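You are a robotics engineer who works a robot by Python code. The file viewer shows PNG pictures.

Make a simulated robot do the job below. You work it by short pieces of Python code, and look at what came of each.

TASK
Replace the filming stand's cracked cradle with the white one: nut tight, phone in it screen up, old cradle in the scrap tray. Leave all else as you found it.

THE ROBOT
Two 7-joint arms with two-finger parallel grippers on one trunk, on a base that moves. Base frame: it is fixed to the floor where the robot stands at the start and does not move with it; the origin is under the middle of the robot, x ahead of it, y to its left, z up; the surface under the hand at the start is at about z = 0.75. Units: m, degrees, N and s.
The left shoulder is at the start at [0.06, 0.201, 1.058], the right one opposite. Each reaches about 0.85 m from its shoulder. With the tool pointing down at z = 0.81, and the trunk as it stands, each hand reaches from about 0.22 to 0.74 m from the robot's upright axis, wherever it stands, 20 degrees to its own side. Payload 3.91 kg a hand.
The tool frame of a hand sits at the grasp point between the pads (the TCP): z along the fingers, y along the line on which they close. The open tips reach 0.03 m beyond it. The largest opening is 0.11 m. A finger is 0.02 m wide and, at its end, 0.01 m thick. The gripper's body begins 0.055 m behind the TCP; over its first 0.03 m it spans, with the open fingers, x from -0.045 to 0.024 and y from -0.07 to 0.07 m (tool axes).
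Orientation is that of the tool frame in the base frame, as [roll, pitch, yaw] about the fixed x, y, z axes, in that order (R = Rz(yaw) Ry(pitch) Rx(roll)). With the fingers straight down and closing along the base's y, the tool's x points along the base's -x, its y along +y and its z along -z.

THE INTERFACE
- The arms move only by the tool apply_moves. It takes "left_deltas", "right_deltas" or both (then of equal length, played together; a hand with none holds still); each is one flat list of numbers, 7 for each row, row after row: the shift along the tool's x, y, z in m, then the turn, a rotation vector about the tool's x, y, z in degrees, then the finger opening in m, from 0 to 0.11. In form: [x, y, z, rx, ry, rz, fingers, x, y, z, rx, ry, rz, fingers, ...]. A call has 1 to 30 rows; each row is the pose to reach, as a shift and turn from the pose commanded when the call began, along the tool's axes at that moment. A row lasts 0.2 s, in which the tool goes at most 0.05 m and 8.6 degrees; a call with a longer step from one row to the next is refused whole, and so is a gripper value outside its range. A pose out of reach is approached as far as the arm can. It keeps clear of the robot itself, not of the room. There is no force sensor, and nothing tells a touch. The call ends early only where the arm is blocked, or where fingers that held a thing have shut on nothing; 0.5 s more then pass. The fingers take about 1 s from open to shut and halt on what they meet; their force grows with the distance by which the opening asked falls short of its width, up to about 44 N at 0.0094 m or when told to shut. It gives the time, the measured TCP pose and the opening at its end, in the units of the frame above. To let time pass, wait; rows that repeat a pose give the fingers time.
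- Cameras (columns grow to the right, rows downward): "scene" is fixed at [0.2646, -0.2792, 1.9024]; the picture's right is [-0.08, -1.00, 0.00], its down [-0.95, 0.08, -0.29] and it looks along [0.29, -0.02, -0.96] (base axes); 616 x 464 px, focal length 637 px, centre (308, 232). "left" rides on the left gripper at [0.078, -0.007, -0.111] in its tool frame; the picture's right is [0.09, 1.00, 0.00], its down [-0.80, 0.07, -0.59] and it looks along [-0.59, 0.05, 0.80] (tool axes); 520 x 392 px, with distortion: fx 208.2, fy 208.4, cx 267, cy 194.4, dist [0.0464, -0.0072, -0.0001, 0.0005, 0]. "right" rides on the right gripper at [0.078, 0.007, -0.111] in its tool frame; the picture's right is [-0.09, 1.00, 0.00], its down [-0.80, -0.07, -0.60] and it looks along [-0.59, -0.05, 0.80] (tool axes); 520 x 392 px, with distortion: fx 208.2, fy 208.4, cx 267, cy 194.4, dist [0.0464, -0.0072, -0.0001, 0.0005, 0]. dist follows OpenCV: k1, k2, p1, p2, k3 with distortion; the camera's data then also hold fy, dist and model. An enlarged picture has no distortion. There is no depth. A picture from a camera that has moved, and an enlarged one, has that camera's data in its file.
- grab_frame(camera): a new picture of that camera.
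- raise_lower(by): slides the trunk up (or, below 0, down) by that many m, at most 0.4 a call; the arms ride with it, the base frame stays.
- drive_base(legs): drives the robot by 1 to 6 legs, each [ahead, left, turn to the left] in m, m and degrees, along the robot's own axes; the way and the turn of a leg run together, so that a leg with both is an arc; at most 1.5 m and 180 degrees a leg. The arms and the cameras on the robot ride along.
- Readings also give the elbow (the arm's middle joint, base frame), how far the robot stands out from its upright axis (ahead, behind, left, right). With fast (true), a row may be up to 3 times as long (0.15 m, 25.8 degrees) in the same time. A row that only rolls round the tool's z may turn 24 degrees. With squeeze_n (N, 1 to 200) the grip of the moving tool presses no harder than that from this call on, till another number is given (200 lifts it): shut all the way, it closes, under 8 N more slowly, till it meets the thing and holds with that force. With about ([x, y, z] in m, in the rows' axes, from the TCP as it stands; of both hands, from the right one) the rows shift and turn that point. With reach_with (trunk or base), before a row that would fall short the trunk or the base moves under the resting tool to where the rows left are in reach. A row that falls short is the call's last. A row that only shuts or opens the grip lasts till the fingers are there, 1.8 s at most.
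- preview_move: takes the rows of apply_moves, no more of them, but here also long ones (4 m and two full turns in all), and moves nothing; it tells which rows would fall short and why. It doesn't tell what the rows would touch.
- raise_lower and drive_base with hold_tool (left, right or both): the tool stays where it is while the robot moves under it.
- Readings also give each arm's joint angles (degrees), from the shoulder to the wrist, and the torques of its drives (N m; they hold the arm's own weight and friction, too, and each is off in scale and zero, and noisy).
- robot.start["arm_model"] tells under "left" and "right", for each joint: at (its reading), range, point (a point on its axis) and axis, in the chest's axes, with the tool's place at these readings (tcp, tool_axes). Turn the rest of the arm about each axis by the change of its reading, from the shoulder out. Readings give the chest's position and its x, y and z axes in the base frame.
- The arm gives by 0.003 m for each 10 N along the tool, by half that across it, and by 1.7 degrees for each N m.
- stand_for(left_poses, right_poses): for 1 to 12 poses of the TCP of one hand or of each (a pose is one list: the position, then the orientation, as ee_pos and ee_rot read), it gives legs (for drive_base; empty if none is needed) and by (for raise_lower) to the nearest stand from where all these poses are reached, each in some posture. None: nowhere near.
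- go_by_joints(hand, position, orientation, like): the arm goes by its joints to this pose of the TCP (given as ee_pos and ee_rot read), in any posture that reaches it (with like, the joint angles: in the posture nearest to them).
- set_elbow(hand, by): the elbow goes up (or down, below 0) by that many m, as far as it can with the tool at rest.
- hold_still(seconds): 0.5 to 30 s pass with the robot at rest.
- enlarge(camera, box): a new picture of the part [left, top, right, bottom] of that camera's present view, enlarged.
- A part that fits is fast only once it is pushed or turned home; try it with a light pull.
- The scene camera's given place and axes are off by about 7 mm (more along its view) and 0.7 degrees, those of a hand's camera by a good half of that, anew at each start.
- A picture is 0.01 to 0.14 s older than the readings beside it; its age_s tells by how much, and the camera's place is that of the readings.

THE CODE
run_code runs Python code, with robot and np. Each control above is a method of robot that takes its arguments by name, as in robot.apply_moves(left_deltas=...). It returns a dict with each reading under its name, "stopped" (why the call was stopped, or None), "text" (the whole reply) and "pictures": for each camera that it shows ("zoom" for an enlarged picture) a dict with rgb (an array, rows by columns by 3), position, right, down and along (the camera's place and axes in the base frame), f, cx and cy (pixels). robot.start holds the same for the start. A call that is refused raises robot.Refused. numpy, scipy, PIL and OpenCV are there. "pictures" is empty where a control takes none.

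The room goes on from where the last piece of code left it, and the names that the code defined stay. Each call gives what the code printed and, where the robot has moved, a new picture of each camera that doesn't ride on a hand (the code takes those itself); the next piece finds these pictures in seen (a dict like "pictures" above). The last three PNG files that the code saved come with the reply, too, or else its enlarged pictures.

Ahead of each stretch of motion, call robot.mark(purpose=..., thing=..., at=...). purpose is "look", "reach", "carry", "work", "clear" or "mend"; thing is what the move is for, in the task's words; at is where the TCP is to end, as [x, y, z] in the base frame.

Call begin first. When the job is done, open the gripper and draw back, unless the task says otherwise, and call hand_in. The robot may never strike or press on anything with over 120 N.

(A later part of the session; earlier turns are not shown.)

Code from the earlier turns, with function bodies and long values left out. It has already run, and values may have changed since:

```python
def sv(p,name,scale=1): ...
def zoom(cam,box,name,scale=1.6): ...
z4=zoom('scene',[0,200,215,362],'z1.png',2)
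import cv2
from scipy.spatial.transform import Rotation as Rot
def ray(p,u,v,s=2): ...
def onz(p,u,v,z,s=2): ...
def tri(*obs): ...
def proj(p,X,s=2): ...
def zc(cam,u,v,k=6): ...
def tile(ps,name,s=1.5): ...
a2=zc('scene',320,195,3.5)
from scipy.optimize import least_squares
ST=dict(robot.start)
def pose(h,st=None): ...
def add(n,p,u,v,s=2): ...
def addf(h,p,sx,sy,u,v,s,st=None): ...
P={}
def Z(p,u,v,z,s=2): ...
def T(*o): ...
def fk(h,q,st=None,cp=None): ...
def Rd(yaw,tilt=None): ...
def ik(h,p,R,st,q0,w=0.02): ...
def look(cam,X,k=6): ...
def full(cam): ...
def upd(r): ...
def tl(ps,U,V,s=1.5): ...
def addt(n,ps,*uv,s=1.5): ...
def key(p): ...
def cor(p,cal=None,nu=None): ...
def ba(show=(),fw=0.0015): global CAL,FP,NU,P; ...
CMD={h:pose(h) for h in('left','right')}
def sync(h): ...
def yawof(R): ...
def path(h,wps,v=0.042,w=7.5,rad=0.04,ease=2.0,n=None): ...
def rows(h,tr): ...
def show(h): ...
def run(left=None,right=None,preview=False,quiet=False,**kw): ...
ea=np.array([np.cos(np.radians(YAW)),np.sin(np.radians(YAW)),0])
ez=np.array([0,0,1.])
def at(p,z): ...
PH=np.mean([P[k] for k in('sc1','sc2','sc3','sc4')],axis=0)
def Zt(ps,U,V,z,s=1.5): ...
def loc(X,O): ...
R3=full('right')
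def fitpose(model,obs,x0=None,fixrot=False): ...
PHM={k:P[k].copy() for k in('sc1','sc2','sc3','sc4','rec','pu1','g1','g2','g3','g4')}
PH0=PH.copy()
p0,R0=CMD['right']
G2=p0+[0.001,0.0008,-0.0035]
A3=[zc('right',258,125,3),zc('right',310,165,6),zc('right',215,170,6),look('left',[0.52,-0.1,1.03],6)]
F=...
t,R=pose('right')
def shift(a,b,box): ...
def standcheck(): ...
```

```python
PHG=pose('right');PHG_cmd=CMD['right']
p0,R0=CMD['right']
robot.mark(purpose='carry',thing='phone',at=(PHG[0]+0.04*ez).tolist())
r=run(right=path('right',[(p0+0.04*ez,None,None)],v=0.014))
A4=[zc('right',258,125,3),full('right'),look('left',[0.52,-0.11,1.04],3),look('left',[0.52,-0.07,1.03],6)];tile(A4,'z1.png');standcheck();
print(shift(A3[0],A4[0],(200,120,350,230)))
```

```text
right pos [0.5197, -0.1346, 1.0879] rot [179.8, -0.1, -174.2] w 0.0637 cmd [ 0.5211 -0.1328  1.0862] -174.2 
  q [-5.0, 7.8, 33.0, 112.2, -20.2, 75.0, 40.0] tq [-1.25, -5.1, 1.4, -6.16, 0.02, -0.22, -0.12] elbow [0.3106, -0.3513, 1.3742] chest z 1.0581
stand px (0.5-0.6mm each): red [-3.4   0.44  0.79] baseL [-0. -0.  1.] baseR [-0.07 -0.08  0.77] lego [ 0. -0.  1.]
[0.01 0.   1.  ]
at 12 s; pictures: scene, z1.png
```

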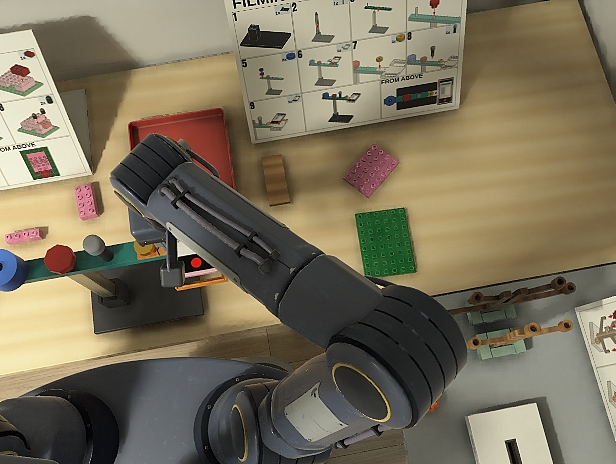

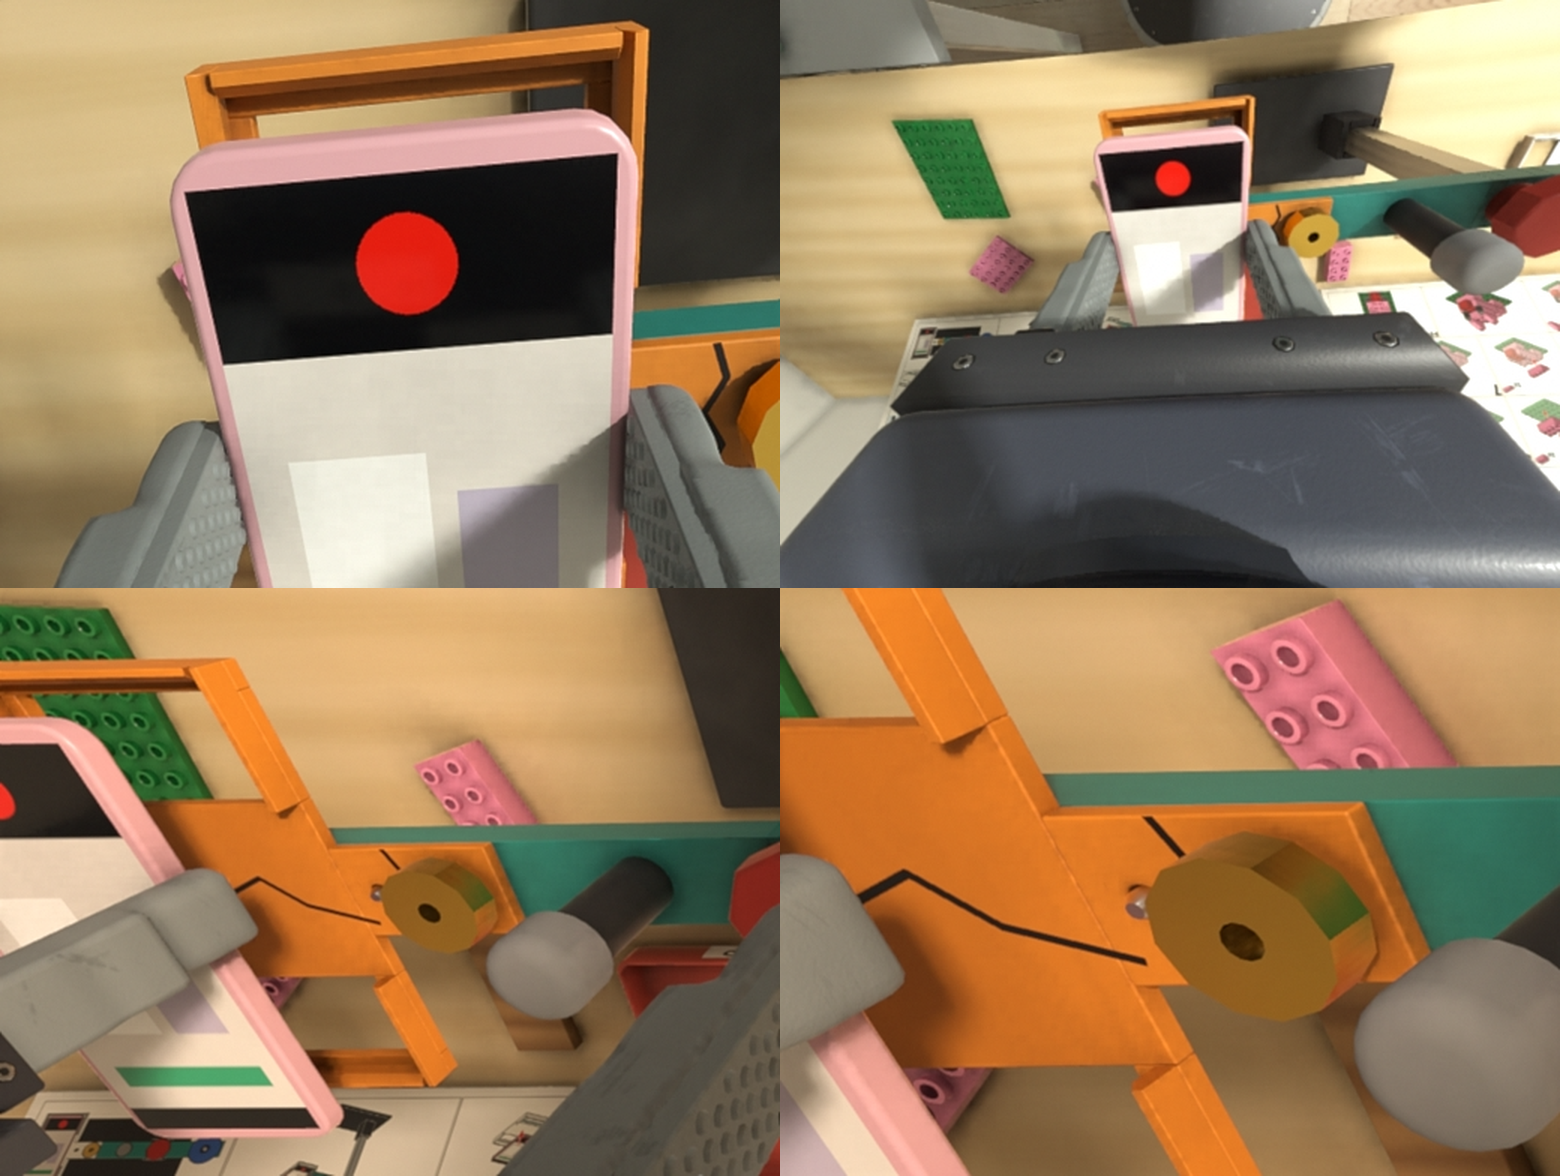

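```python
OFF={'right':pose('right')[0]-CMD['right'][0]}
def resync(h,k=1.0):
    CMD[h]=(CMD[h][0]+k*(pose(h)[0]-CMD[h][0]),CMD[h][1])
resync('right')
BL=np.mean([P[k] for k in('b1','b2','b3','b4')],axis=0);print(BL)
GB=at(BL-0.021*ea,0.792)
tr=path('right',[(at(GB,1.088),None,None),(at(GB,0.825),None,None)],rad=0.09,v=0.04,ease=2.5)
run(right=tr,preview=True)
robot.mark(purpose='carry',thing='phone',at=GB.tolist())
r=run(right=tr)
A5=[zc('right',258,125,3),full('right'),look('left',[0.72,-0.24,0.78],6),look('scene',[0.72,-0.24,0.78],4)];tile(A5,'z1.png');
print(shift(A3[0],A5[0],(200,120,350,230)))
```

```text
[ 0.7219 -0.2428  0.7595]
14 every row is in reach
right pos [0.7018, -0.2438, 0.8233] rot [179.7, 0.2, -174.1] w 0.0637 cmd [ 0.701  -0.2449  0.825 ] -174.2 
  q [11.9, 49.0, 14.4, 95.7, -45.8, 45.1, 27.1] tq [-3.36, -13.0, 2.36, -3.04, -0.02, -0.25, -0.13] elbow [0.5118, -0.3678, 1.2456] chest z 1.0579
[0.11 0.21 0.97]
at 15 s; pictures: scene, z1.png
```

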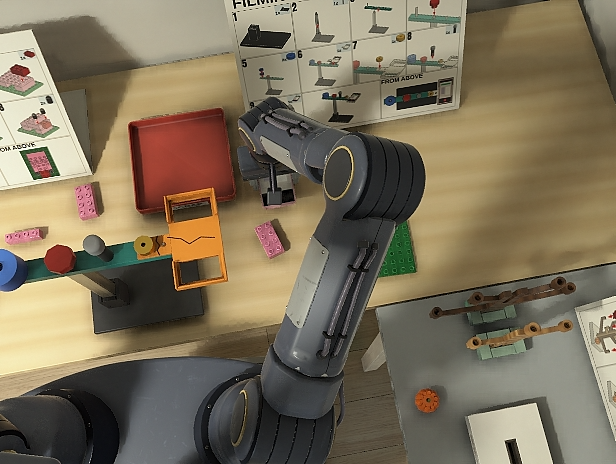

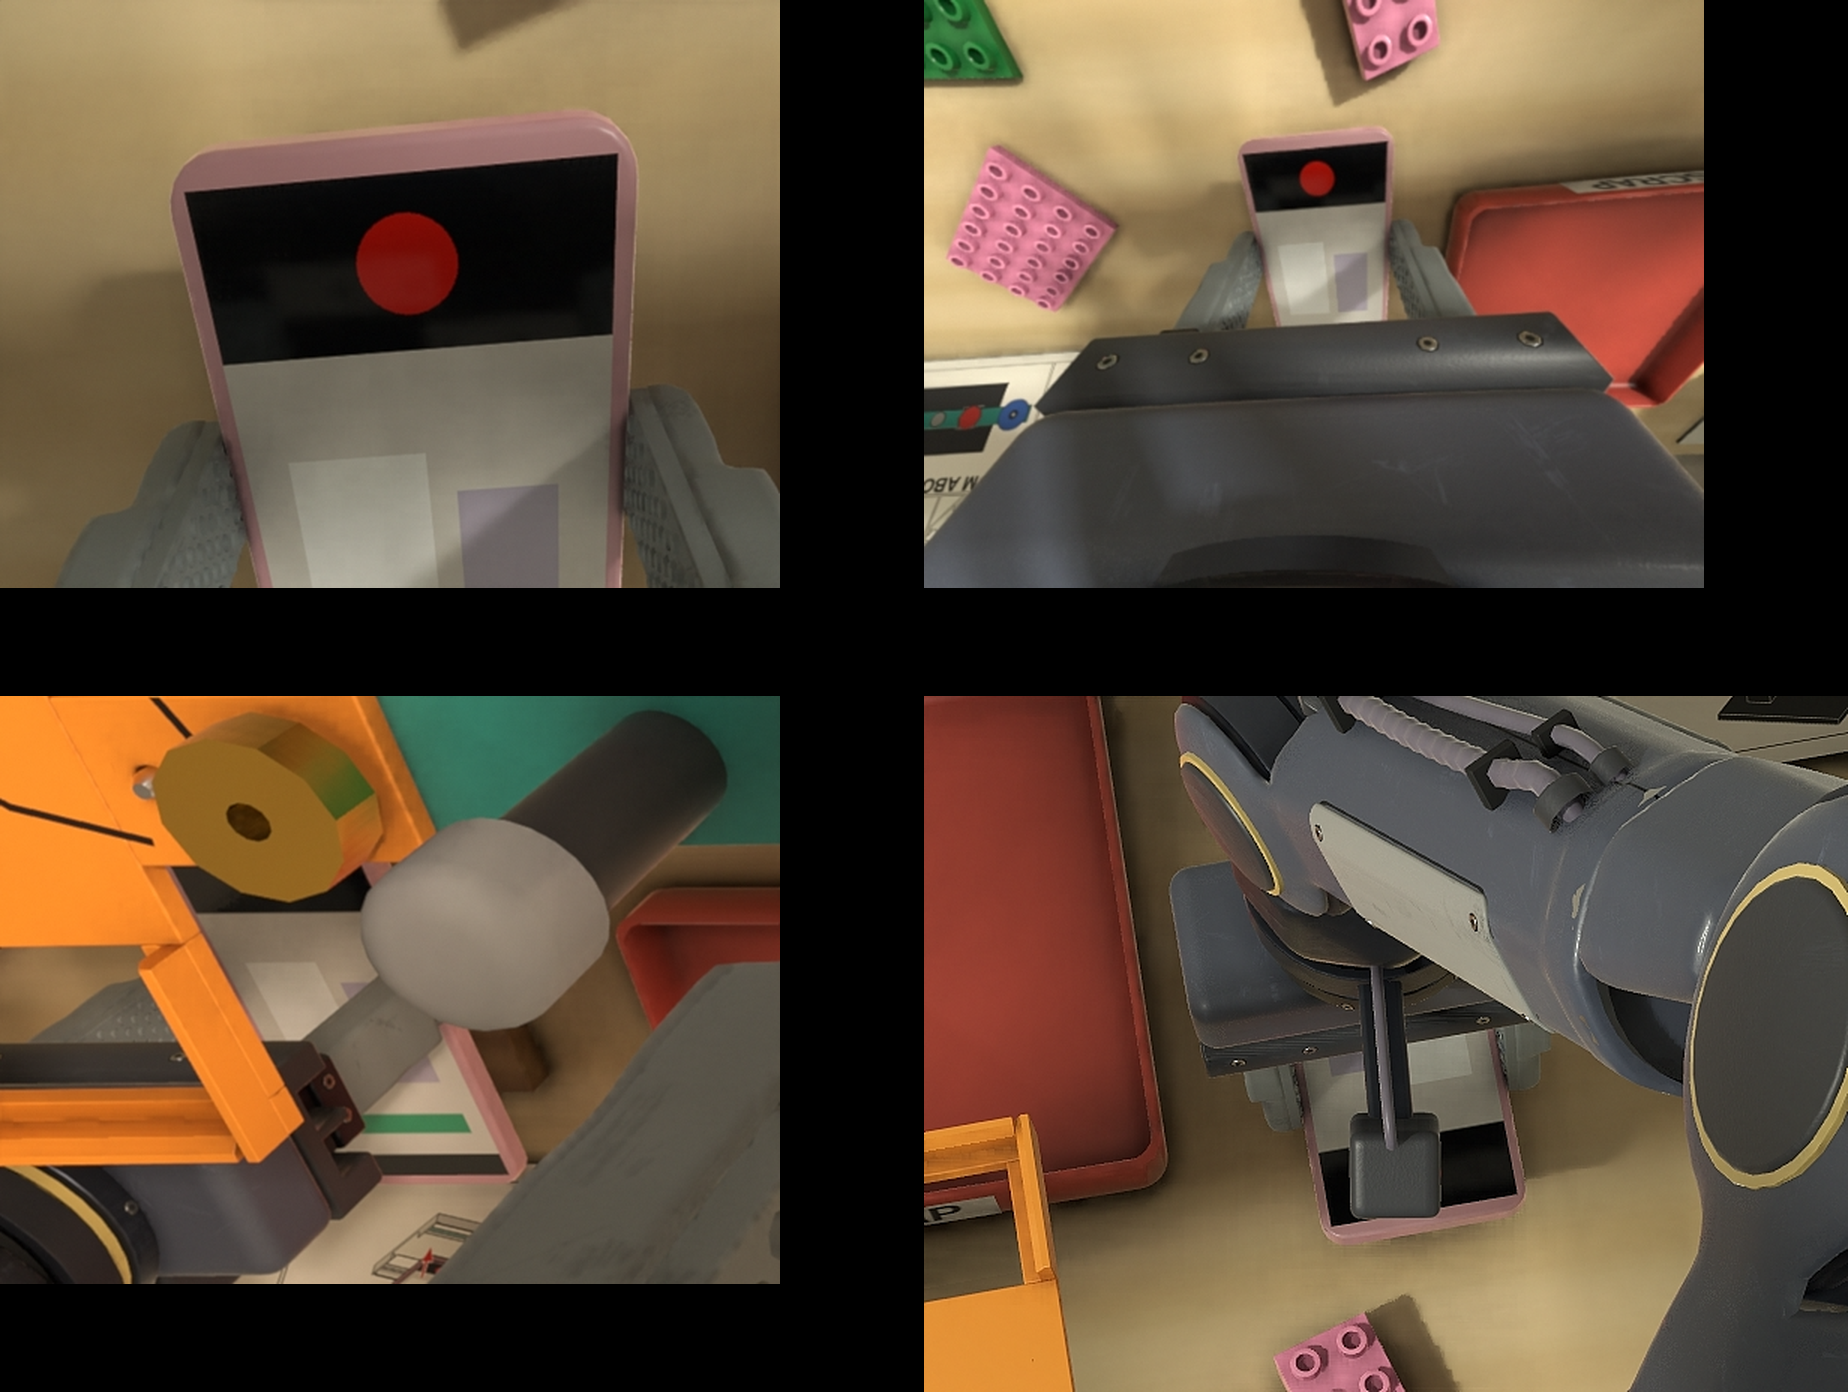

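```python
A6=[look('right',P['l3'],6),look('right',P['p3'],5),look('right',[0.68,-0.14,0.76],4),look('left',[0.53,-0.09,1.03],5)];tile(A6,'z1.png')
s_nut2=look('scene',[0.53,-0.105,1.02]);sv(s_nut2,'z2.png',2)
```

```text
at 15 s; pictures: z1.png, z2.png
```

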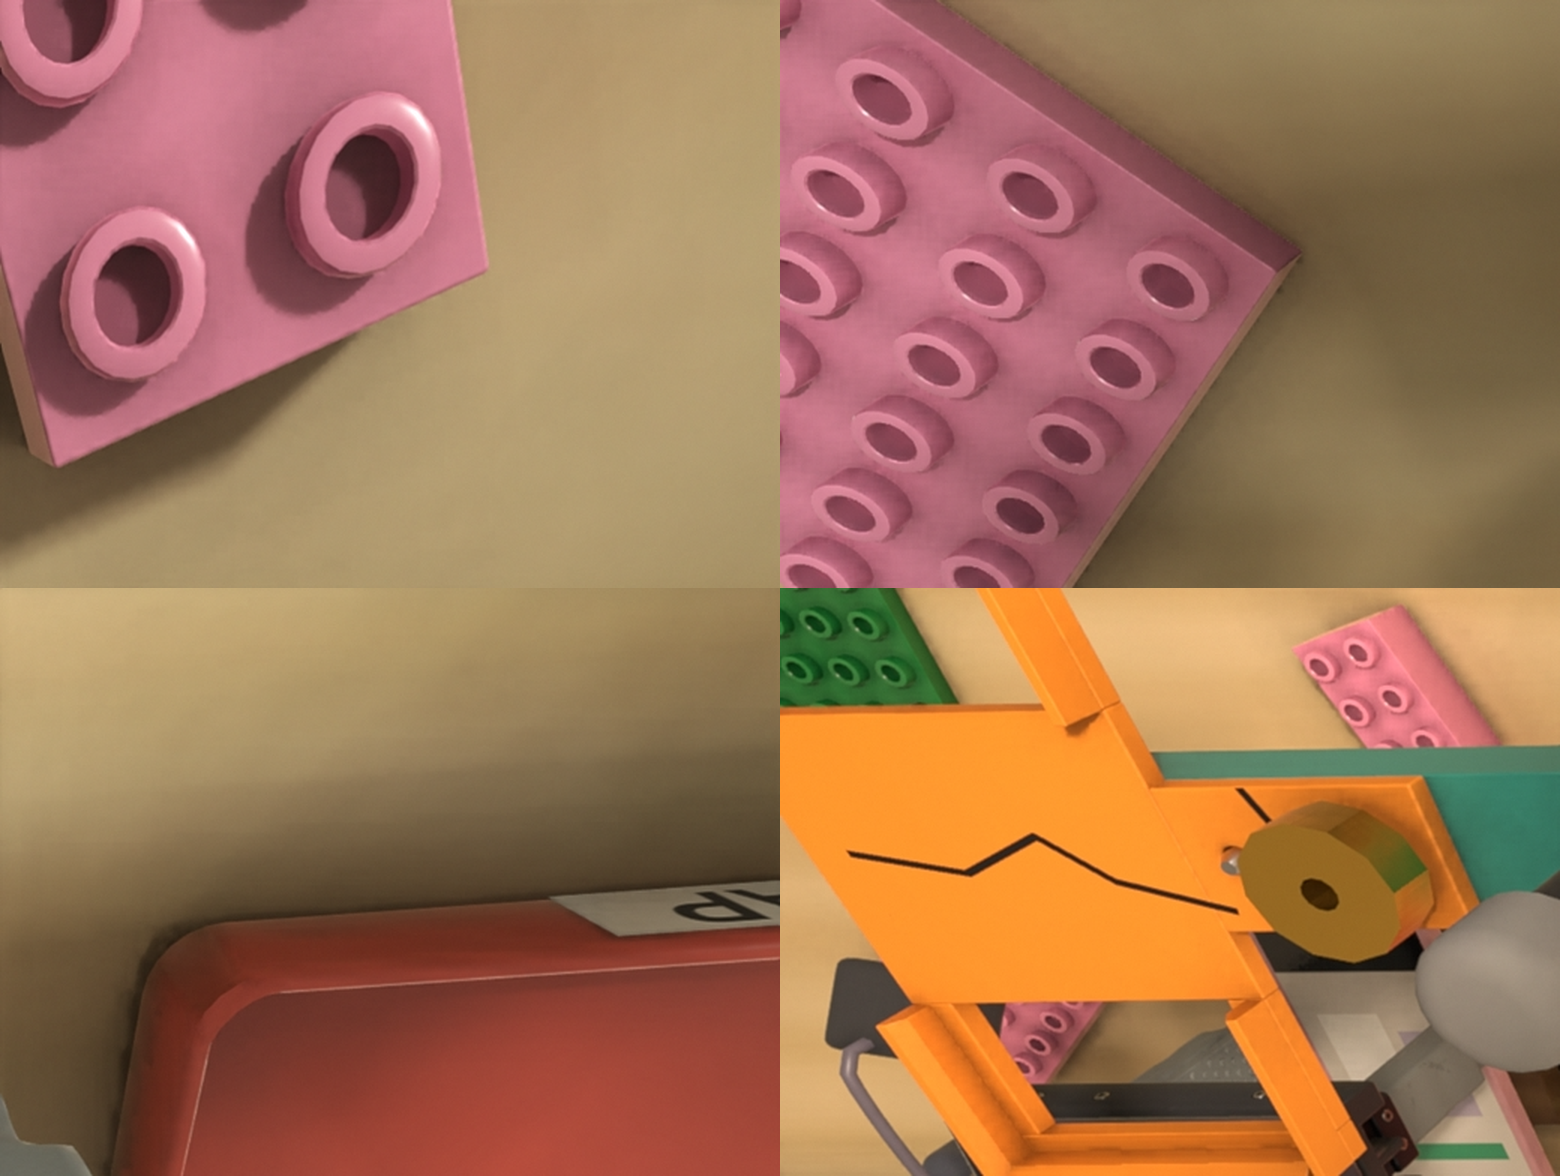

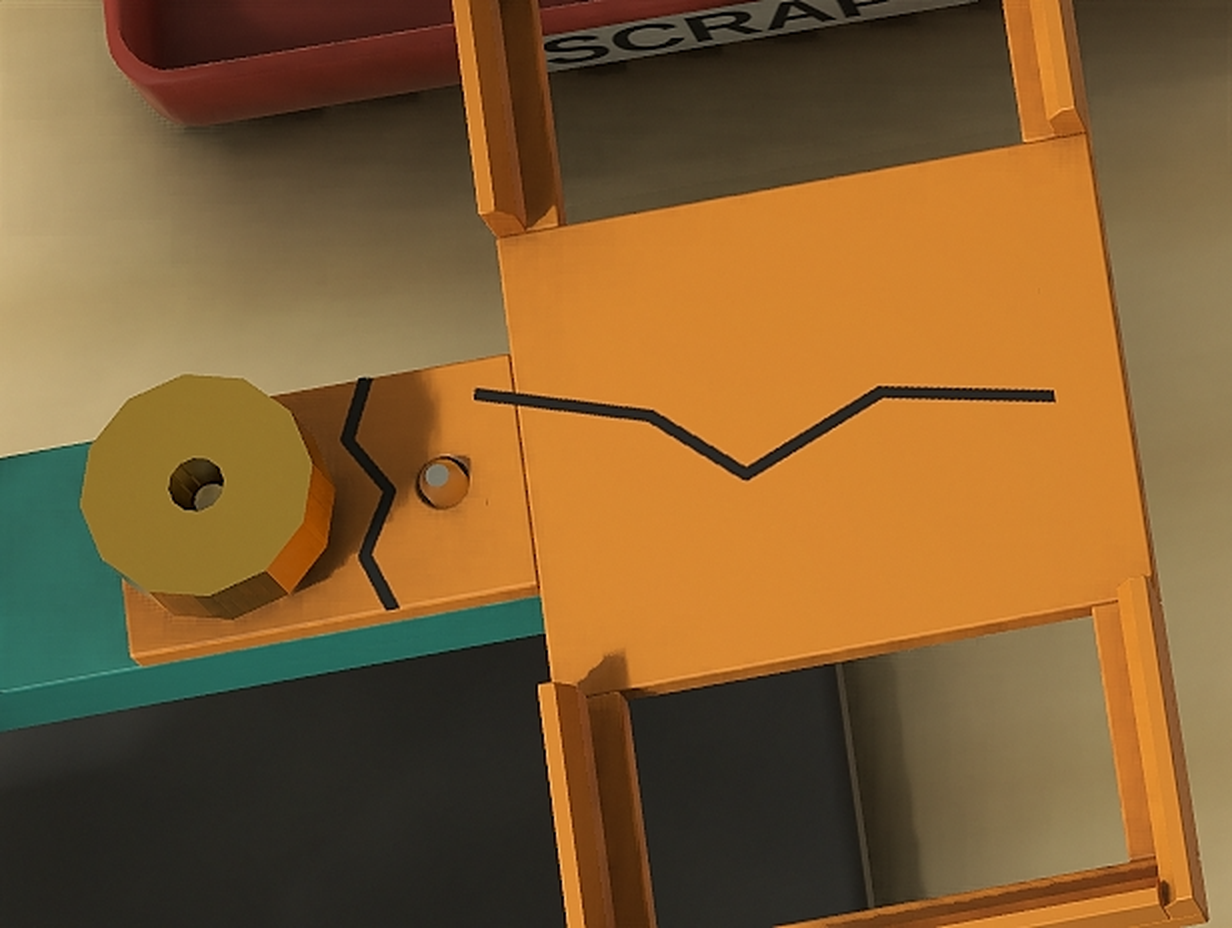

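```python
addt('l3',A6,(370,181));addt('l4',A6,(138,291));addt('p3',A6,(1167,287))
addt('tbl',A6,(1303,254));add('tbl',a2,778,352)
add('nutU',s_nut2,196,484);addt('nutU',A6,(1319,894))
add('pinU',s_nut2,436,475);addt('pinU',A6,(1229,865))
add('crkU',s_nut2,475,394);addt('crkU',A6,(1237,912))
add('crkE',s_nut2,1054,397);addt('crkE',A6,(848,853))
add('tabU',s_nut2,131,657);addt('tabU',A6,(1409,783))
ba(('nut','nutU','pinU','crkU','crkE','tabU','b1','b2','b3','b4','l3','p3','tbl','sh','wpin','wstud'))
```

```text
l3 [ 0.62   -0.2077  0.77  ] [0.0007 0.0005 0.0017]
p3 [ 0.7165 -0.3847  0.7575] [0.0009 0.0006 0.0015]
b1 [ 0.7689 -0.2187  0.7597] [0.0015 0.0006 0.0031]
b2 [ 0.7742 -0.2577  0.7563] [0.0011 0.0006 0.002 ]
b3 [ 0.6739 -0.2682  0.759 ] [0.0013 0.0006 0.0032]
b4 [ 0.6705 -0.2289  0.7586] [0.0012 0.0006 0.0029]
sh [ 0.8016 -0.2021  0.7558] [0.0016 0.0007 0.0031]
nut [ 0.5268 -0.06    1.0342] [0.0006 0.0003 0.0012]
wpin [0.5997 0.3757 0.7577] [0.0014 0.0015 0.0028]
wstud [0.6254 0.3784 0.7577] [0.0015 0.0016 0.0028]
tbl [ 0.7172 -0.3747  0.7457] [0.0009 0.0007 0.0016]
nutU [ 0.5269 -0.0581  1.0348] [0.0007 0.0004 0.0015]
pinU [ 0.5294 -0.0839  1.0216] [0.0007 0.0004 0.0016]
crkU [ 0.5404 -0.0882  1.0192] [0.0007 0.0004 0.0016]
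crkE [ 0.5343 -0.1589  1.0191] [0.0007 0.0004 0.0016]
tabU [ 0.5107 -0.0459  1.0182] [0.0007 0.0004 0.0015]
scene [ 0.0026  0.0016 -0.0055] [ 0.2183 -0.6074 -0.0391]
left [ 0.0012  0.0006 -0.001 ] [ 0.2135 -0.2672 -0.1004]
right [0.0005 0.0029 0.0038] [ 0.0851 -0.2205 -0.3641]
finger [0.0097 0.03   0.0006] pre [ 0.0003 -0.0003  0.0003] cost 37.12675792728379
[('sc2', 'left', [-3.3, -0.3])]
at 15 s; pictures: none, as the robot has not moved
```

```python
resync('right',0.6)
GB=at(GB,0.7888)
robot.mark(purpose='carry',thing='phone',at=GB.tolist())
r=run(right=path('right',[(GB,None,None)],v=0.014))
a=zc('right',258,125,3);print(shift(A3[0],a,(200,120,350,230)))
GBm=pose('right')
robot.mark(purpose='clear',thing='phone',at=GB.tolist())
r=run(right=[(GB,CMD['right'][1],0.080)])
b=zc('right',258,125,3);print(shift(A3[0],b,(200,120,350,230)))
tile([a,b],'z1.png');PB_pic=b
```

```text
right pos [0.7014, -0.2442, 0.7923] rot [179.9, 0.1, -174.1] w 0.0637 cmd [ 0.701  -0.2449  0.7888] -174.2 
  q [11.5, 53.0, 11.9, 95.0, -47.8, 41.5, 28.6] tq [-2.26, -10.67, 1.33, -2.91, -0.32, -0.88, -0.16] elbow [0.5283, -0.3626, 1.2314] chest z 1.058
[0.16 0.31 0.95]
right pos [0.7009, -0.2446, 0.7893] rot [179.9, 0.1, -174.1] w 0.0805 cmd [ 0.701  -0.2449  0.7888] -174.2 
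  q [11.6, 53.3, 11.8, 95.0, -47.9, 41.2, 28.6] tq [-3.75, -12.08, 2.16, -3.07, 0.01, -0.15, -0.12] elbow [0.5307, -0.3628, 1.2318] chest z 1.0577
[4.14 6.49 0.83]
at 17 s; pictures: scene, z1.png
```

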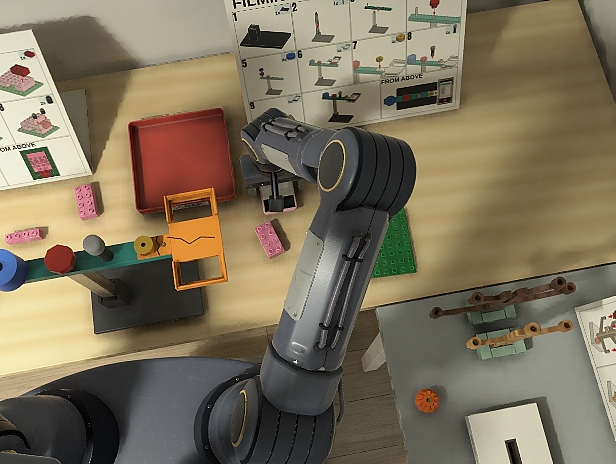

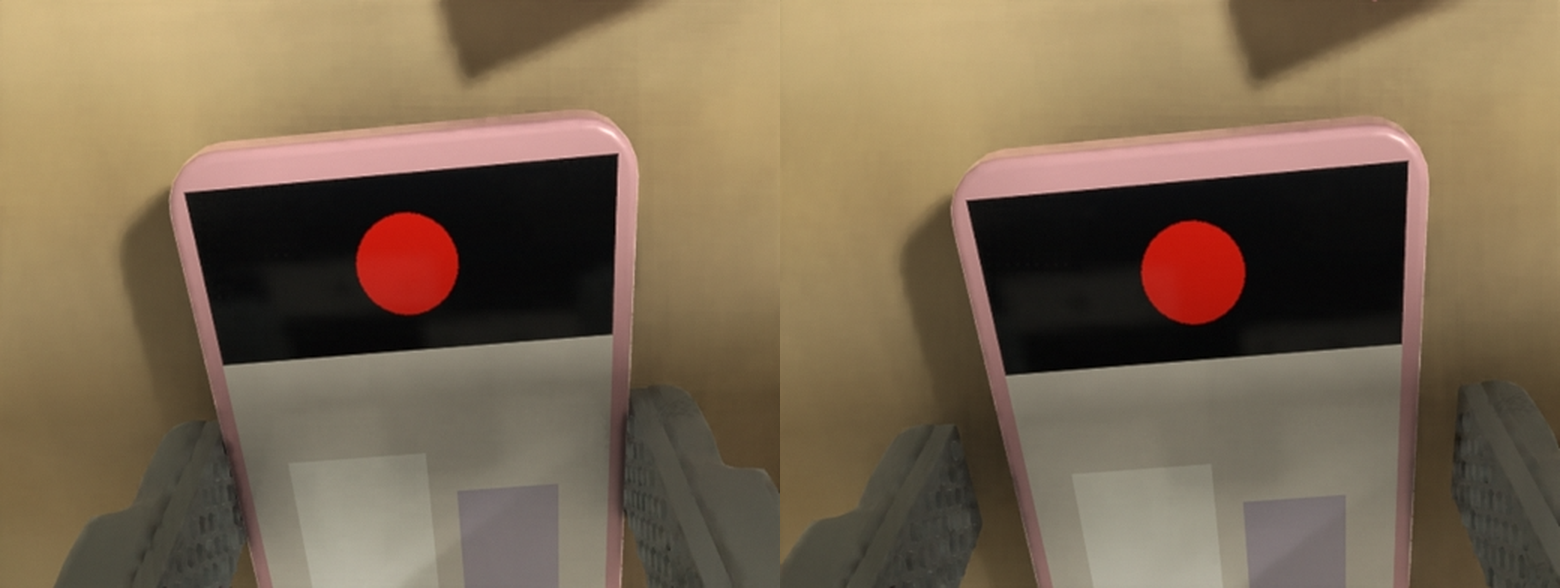

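```python
NUT=P['nutU'].copy()
vs=[(312,476),(304,532),(268,573),(210,595),(148,587),(100,551),(80,495),(89,440),(128,394),(186,374),(243,381),(291,420)]
an=np.array([np.degrees(np.arctan2(*(Z(s_nut2,u,v,NUT[2])-NUT)[[1,0]])) for u,v in vs]);print(an%30)
va=np.degrees(np.angle(np.exp(1j*np.radians(an*12)).mean()))/12;print('vertex',va)
Y0=60+(va+15)%30
if Y0<62: Y0+=30
print('yaw0',Y0)
p0=CMD['right'][0]
tr=path('right',[(at(p0,0.83),None,None),(at(p0,1.13)+[-0.02,0.0,0],Rd(135),0.055),(at(NUT,1.13),Rd(Y0+6),0.042),(at(NUT,1.082),Rd(Y0),0.042)],rad=[0.02,0.1,0.035],v=0.045,w=8)
run(right=tr,preview=True)
robot.mark(purpose='reach',thing='nut',at=at(NUT,1.082).tolist())
r=run(right=tr);print(r['text'])
A7=[look('right',NUT,6),full('right'),look('left',NUT+0.02*ez,5),look('scene',[0.72,-0.24,0.77],6)];tile(A7,'z1.png')
```

```text
[29.4212  1.2627  5.8349  6.4496  4.7827  2.7129  1.0011  3.0245  4.4166  4.9544  5.6001  1.8643]
vertex 3.467385761433995
yaw0 78.467385761434
17 every row is in reach
right pos [0.5278, -0.0595, 1.0828] rot [180.0, -0.1, 78.5] w 0.0415 cmd [ 0.5269 -0.0581  1.082 ] 78.5 
  q [-28.9, 17.6, 17.8, 105.9, -19.8, 73.2, 156.3] tq [-1.84, -6.68, 1.44, -5.89, 0.12, -0.23, -0.11] elbow [0.3523, -0.3035, 1.3798] chest z 1.0576
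clock: 20.9
left_ee_pos: [0.4574, 0.173, 1.1999]
left_ee_rot: [180.0, 0.0, 179.8]
left_gripper_width: 0.1096
left_joint angles: [-34.4, -15.6, -3.4, 104.7, -18.3, 101.2, 29.3]
left_joint torques: [-1.31, 0.44, 1.98, -8.58, 0.01, 0.01, 0.02]
left_elbow: [0.192, 0.3256, 1.3463]
right_ee_pos: [0.5278, -0.0595, 1.0828]
right_ee_rot: [180.0, -0.1, 78.5]
right_gripper_width: 0.0415
right_joint angles: [-28.9, 17.6, 17.8, 105.9, -19.8, 73.2, 156.3]
right_joint torques: [-1.84, -6.68, 1.44, -5.89, 0.12, -0.23, -0.11]
right_elbow: [0.3523, -0.3035, 1.3798]
right joints allow a turn about the tool's z of: [20.0, -360.0]
trunk travel left (down, up): [-0.502, 0.088]
robot x, y, heading: [0.2047, -0.041, -0.3]
stands out: [0.382, 0.287, 0.439, 0.336]
chest position: [0.2064, -0.0391, 1.0576]
chest axes: [[1.0, -0.0023, -0.0009], [0.0023, 1.0, -0.0005], [0.0009, 0.0005, 1.0]]
at 21 s; pictures: scene, z1.png
```

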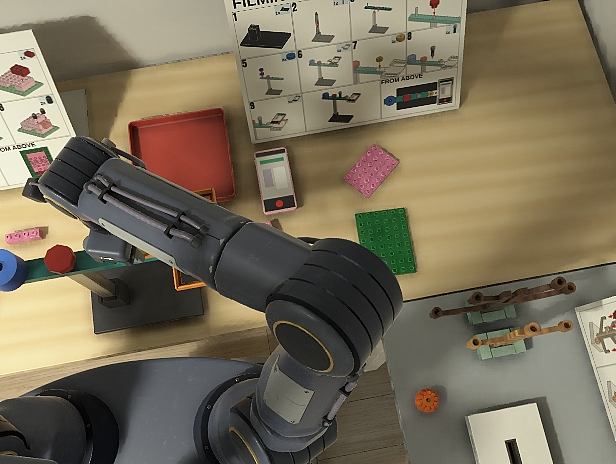

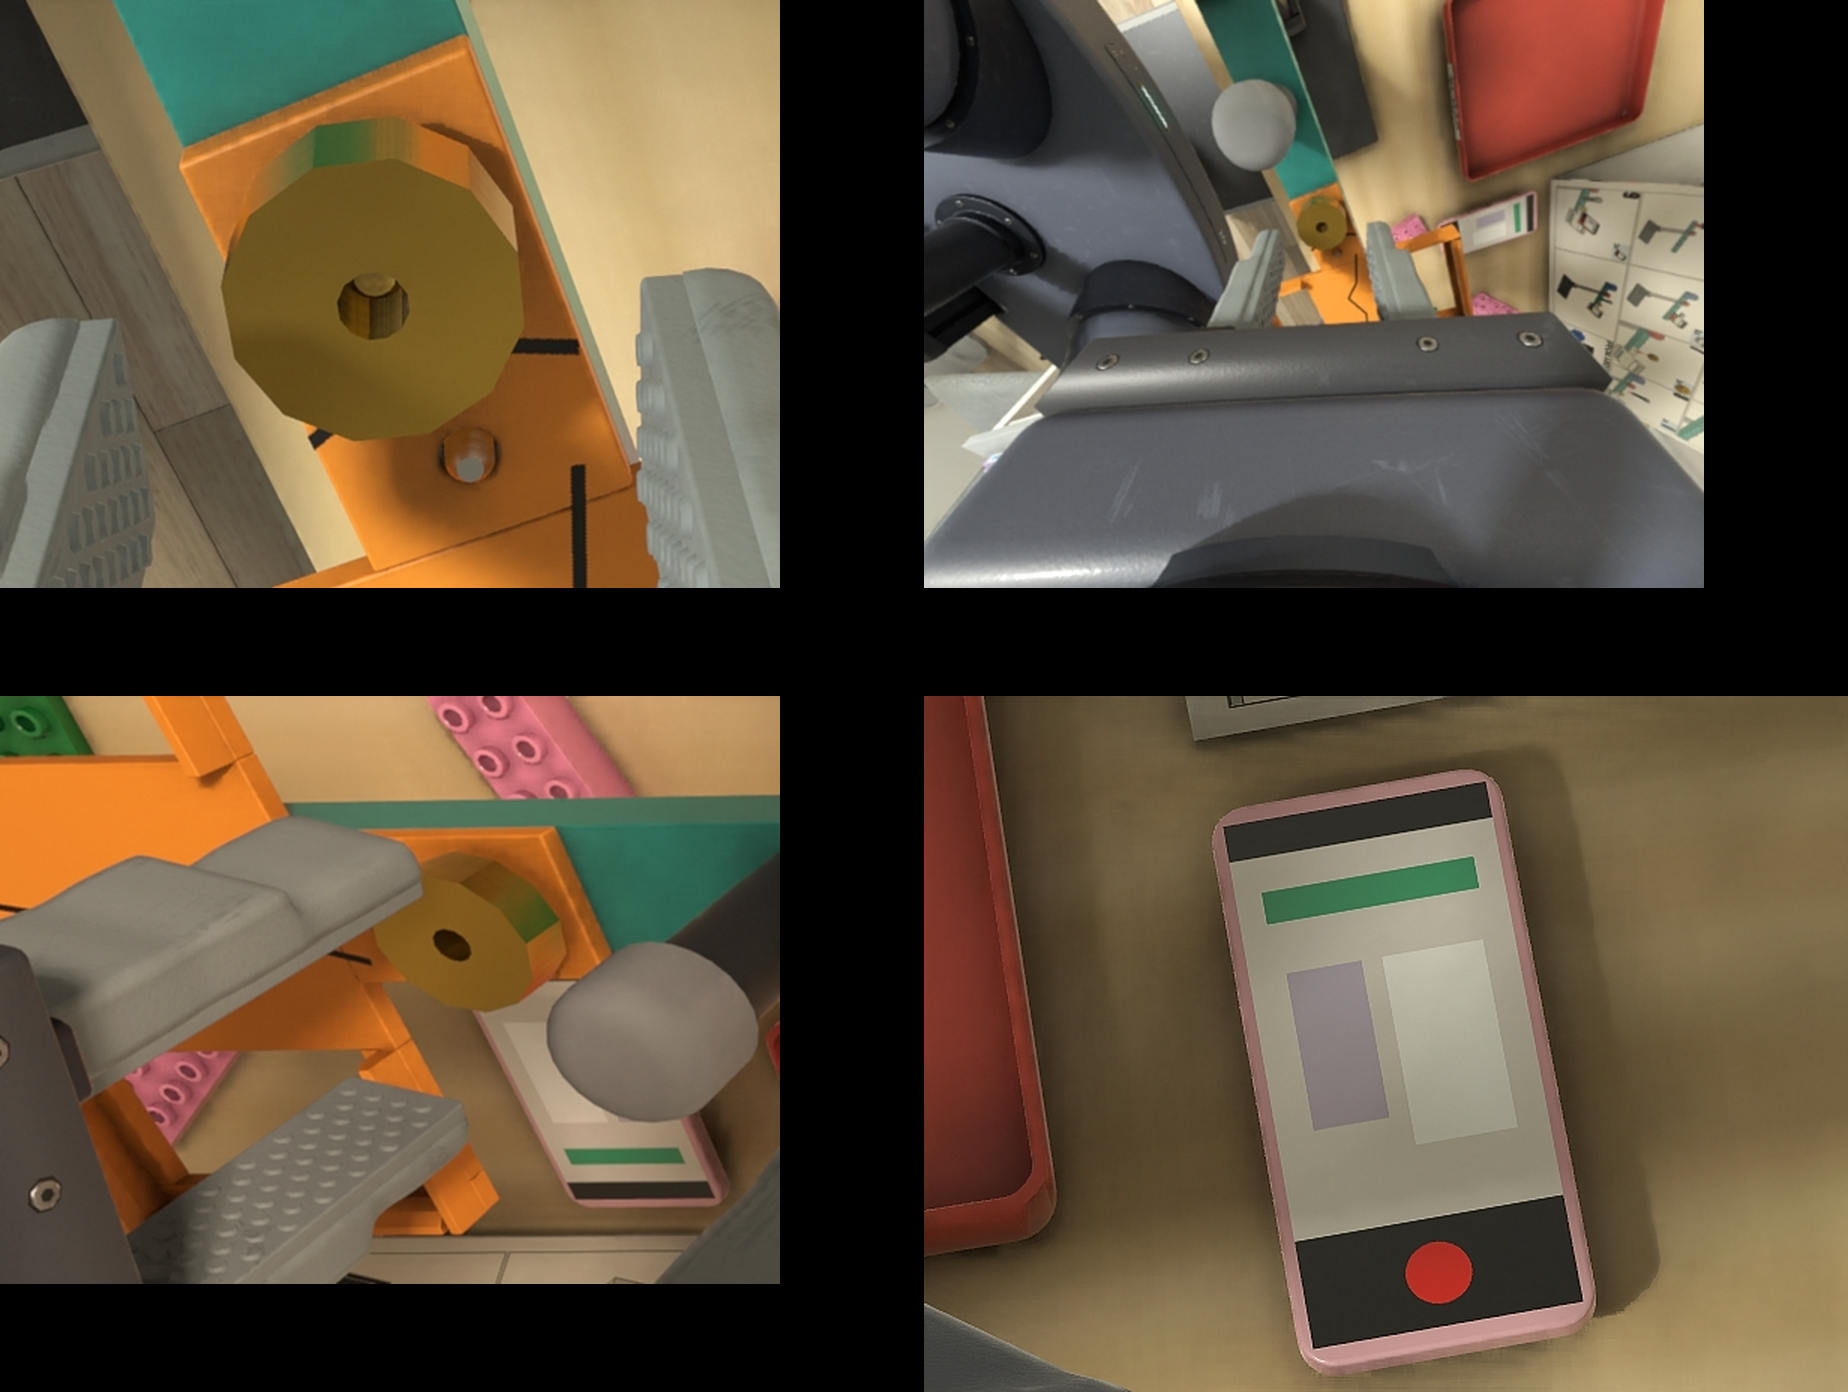

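```python
addt('nutU',A7,(373,306),(452,945));addt('pinU',A7,(470,469));addt('crkU',A7,(578,465),(371,962));addt('tabU',A7,(181,167),(543,835))
addt('tabU2',A7,(468,53))
for n,uv in (('q1',[(1223,827),(716,1198)]),('q2',[(1486,782),(582,1200)])): addt(n,A7,*uv)
ba(('nutU','pinU','crkU','tabU','q1','q2','tbl'))
NUT=P['nutU'].copy()
vs=[(315,166),(397,158),(470,188),(517,250),(523,325),(489,392),(427,434),(351,441),(283,413),(233,357),(221,287),(251,214)]
X=np.array([Zt(A7,u,v,NUT[2])-NUT for u,v in vs]);print(X.mean(0),np.linalg.norm(X,axis=1))
an=np.degrees(np.arctan2(X[:,1],X[:,0]));print(an%30,(an%30).mean())
t,R=pose('right');print('nut in tool',R.T@(NUT-t), R.T@(onz(cor(A7[0],None,{}),373,306,NUT[2],1.5)-t))
```

```text
tbl [ 0.7163 -0.3746  0.7472] [0.0008 0.0007 0.0014]
nutU [ 0.5257 -0.0581  1.0364] [0.0003 0.0003 0.001 ]
pinU [ 0.5283 -0.084   1.0233] [0.0004 0.0003 0.001 ]
crkU [ 0.5392 -0.0882  1.0209] [0.0004 0.0003 0.001 ]
tabU [ 0.5096 -0.046   1.0198] [0.0004 0.0003 0.001 ]
q1 [ 0.7739 -0.2077  0.7684] [0.001  0.0006 0.002 ]
q2 [ 0.7816 -0.2655  0.765 ] [0.0011 0.0006 0.0021]
scene [ 0.0024  0.0018 -0.0068] [ 0.2035 -0.593  -0.0714]
left [ 0.0013  0.0009 -0.0023] [ 0.2669 -0.3094 -0.1135]
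right [0.0005 0.0031 0.0023] [ 0.105  -0.2281 -0.3804]
finger [0.0097 0.0302 0.0011] pre [ 0.0003 -0.0004  0.0005] cost 40.76223481505235
[('sc2', 'left', [-3.3, -0.3])]
[-0.      0.0002  0.    ] [0.0142 0.0142 0.0142 0.0141 0.0139 0.0139 0.014  0.0141 0.0139 0.0141 0.014  0.014 ]
[4.5123 5.1043 6.6412 6.9939 6.4643 5.2306 4.7471 4.4814 5.122  4.7292 5.7662 4.3636] 5.346338396789618
nut in tool [ 0.0009 -0.0023  0.0464] [ 0.0009 -0.0027  0.0464]
at 21 s; pictures: none, as the robot has not moved
```

```python
resync('right',0.8)
Y0=80.3;GN=at(NUT,1.0552)
robot.mark(purpose='reach',thing='nut',at=GN.tolist())
tr=path('right',[(GN,Rd(Y0),0.038)],v=0.014)
r=run(right=tr)
NB=[228,130,315,196]
def nutpic():
    p=robot.enlarge(camera='right',box=NB)['pictures']['zoom'];p['cam']='right';return p
u,v=proj(cor(full('right')),NUT,1);NB=[int(u-43),int(v-38),int(u+44),int(v+28)];print(NB)
n0=nutpic();standcheck()
tile([n0,look('left',NUT,6)],'z1.png')
```

```text
right pos [0.525, -0.0583, 1.0546] rot [-179.9, 0.0, 80.2] w 0.0384 cmd [ 0.5257 -0.0581  1.0552] 80.3 
  q [-28.6, 19.4, 17.3, 109.3, -21.0, 68.4, 155.9] tq [-1.66, -6.84, 1.53, -5.91, 0.08, -0.05, -0.13] elbow [0.3613, -0.2981, 1.3742] chest z 1.0576
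[227, 131, 314, 197]
stand px (0.5-0.6mm each): red [-3.4   0.44  0.79] baseL [ 0. -0.  1.] baseR [-0.08 -0.1   0.76] lego [ 0. -0.  1.]
at 22 s; pictures: scene, z1.png
```

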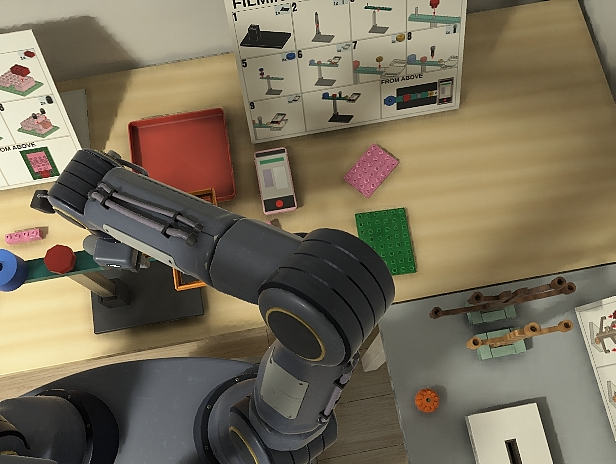

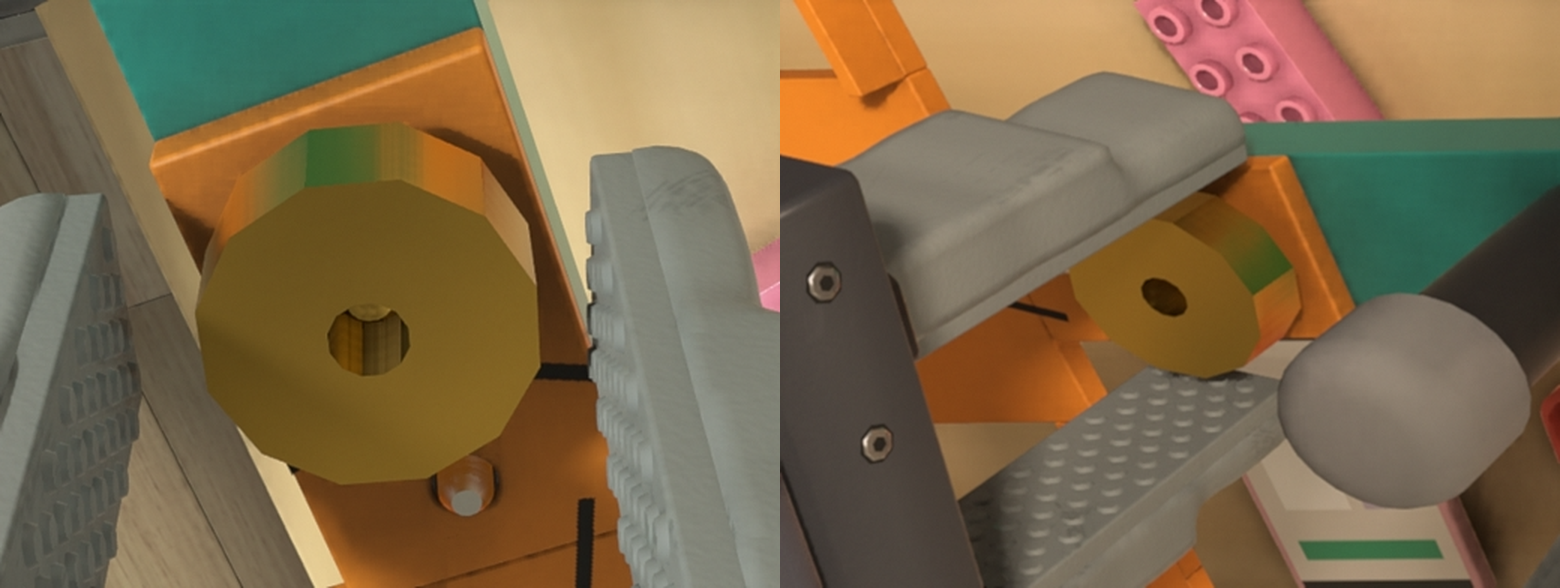

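```python
t,R=pose('right');print('nut in tool',R.T@(Z(n0,369,340,NUT[2],1.5)-t))
robot.mark(purpose='work',thing='nut',at=GN.tolist())
r=run(right=[(GN,Rd(Y0),0.0)],squeeze_n=200)
n1=nutpic();standcheck();NUT_T0=pose('right')
r=run(right=[(GN+ez*0.0001*i,Rd(Y0+a),0.0) for i,a in enumerate((6,14,22,30))])
n2=nutpic();b=standcheck()
tile([n1,n2,look('left',NUT,6),full('left')],'z1.png')
```

```text
nut in tool [ 0.0008 -0.0007  0.0182]
right pos [0.5257, -0.0581, 1.0544] rot [-179.9, 0.0, 80.2] w 0.0257 cmd [ 0.5257 -0.0581  1.0552] 80.3 
  q [-28.6, 19.5, 17.2, 109.2, -21.0, 68.4, 155.9] tq [-1.98, -6.48, 1.55, -6.16, 0.15, -0.31, -0.14] elbow [0.3613, -0.2981, 1.3742] chest z 1.0576
stand px (0.5-0.6mm each): red [-4.2   1.58  0.82] baseL [-0. -0.  1.] baseR [-0.08 -0.09  0.76] lego [ 0. -0.  1.]
right pos [0.5255, -0.0582, 1.0555] rot [-179.9, 0.1, 110.1] w 0.0252 cmd [ 0.5257 -0.0581  1.0555] 110.3 
  q [-25.2, 20.0, 21.6, 109.1, -22.5, 69.1, 127.6] tq [-2.44, -7.97, 2.14, -8.44, 0.13, -0.15, -0.08] elbow [0.3693, -0.3026, 1.3738] chest z 1.0575
stand px (0.5-0.6mm each): red [-4.97  1.98  0.78] baseL [ 0. -0.  1.] baseR [-0.08 -0.09  0.76] lego [0.01 0.   0.73]
at 25 s; pictures: scene, z1.png
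```

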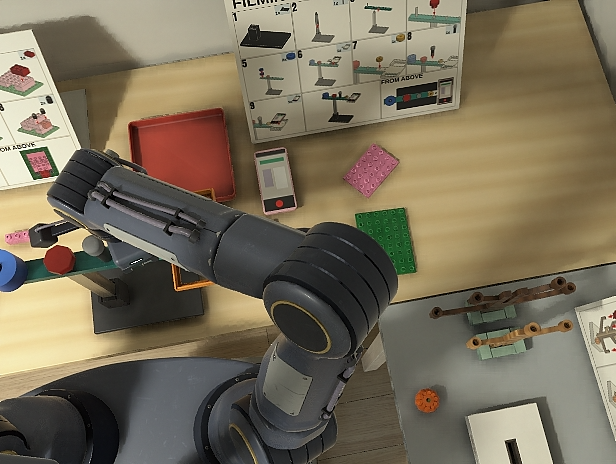

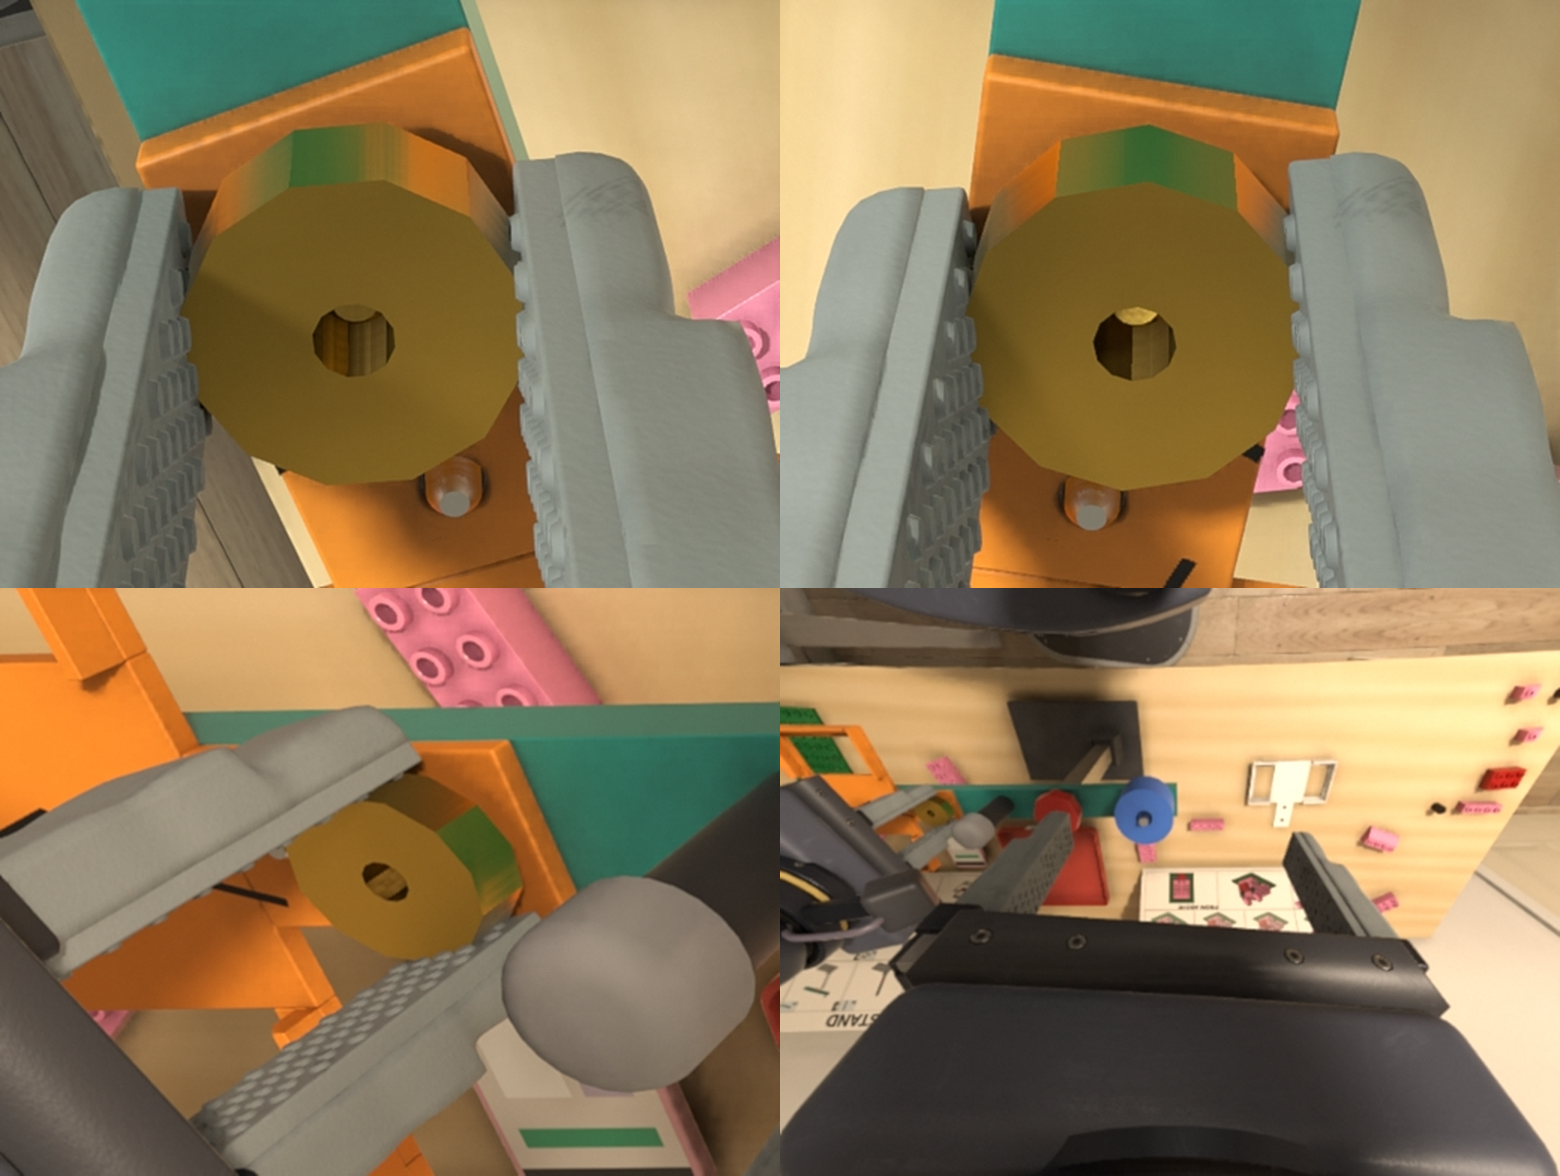

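```python
def jac(h,st=None):
    st=st or ST;q=np.array(st[h+'_joint angles']);p,R=fk(h,q,st);J=np.zeros((6,7))
    for i in range(7):
        q2=q.copy();q2[i]+=0.01;p2,R2=fk(h,q2,st)
        J[:3,i]=(p2[-1]-p[-1])/np.radians(.01);J[3:,i]=Rot.from_matrix(R2@R.T).as_rotvec()/np.radians(.01)
    return J
def force(h,t0):
    J=jac(h);d=np.array(ST[h+'_joint torques'])-t0;w=1/np.array([.3,.4,.3,.3,.12,.15,.05])
    F=np.linalg.lstsq(J[[0,1,2,5]].T*w[:,None],d*w,rcond=None)[0];print('  hand exerts Fx Fy Fz Mz',np.round(F,2));return F
TQN=np.array([-1.75,-6.76,1.5,-5.9,0.1,-0.14,-0.12]);force('right',TQN)
def turn(h,a0,a1,p0,p1,step=20,g=0.0):
    n=int(np.ceil(abs(a1-a0)/step))+1
    sp=np.ones(n);sp[0]=sp[-1]=.5;u=np.cumsum(sp)/sp.sum()
    return [(p0+(p1-p0)*x,Rd(a0+(a1-a0)*x),g) for x in u]
p0=CMD['right'][0]
r=run(right=turn('right',Y0+30,Y0+150,p0,p0));force('right',TQN)
n3=nutpic();b=standcheck()
tile([n2,n3,look('left',NUT,6),full('right')],'z1.png')
```

```text
hand exerts Fx Fy Fz Mz [ 0.59  0.77  6.54 -0.04]
right pos [0.525, -0.0579, 1.0558] rot [180.0, 0.0, -129.4] w 0.0252 cmd [ 0.5257 -0.0581  1.0555] -129.7 
  q [-7.0, 24.5, 45.2, 109.2, -30.8, 72.9, 15.6] tq [-2.15, -7.97, 2.86, -6.93, 0.28, -0.45, -0.14] elbow [0.4037, -0.3294, 1.3551] chest z 1.0579
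  hand exerts Fx Fy Fz Mz [-0.41  1.4   4.33  0.02]
stand px (0.5-0.6mm each): red [-4.62  3.09  0.86] baseL [-0. -0.  1.] baseR [-0.07 -0.09  0.77] lego [ 0. -0.  1.]
at 27 s; pictures: scene, z1.png
```

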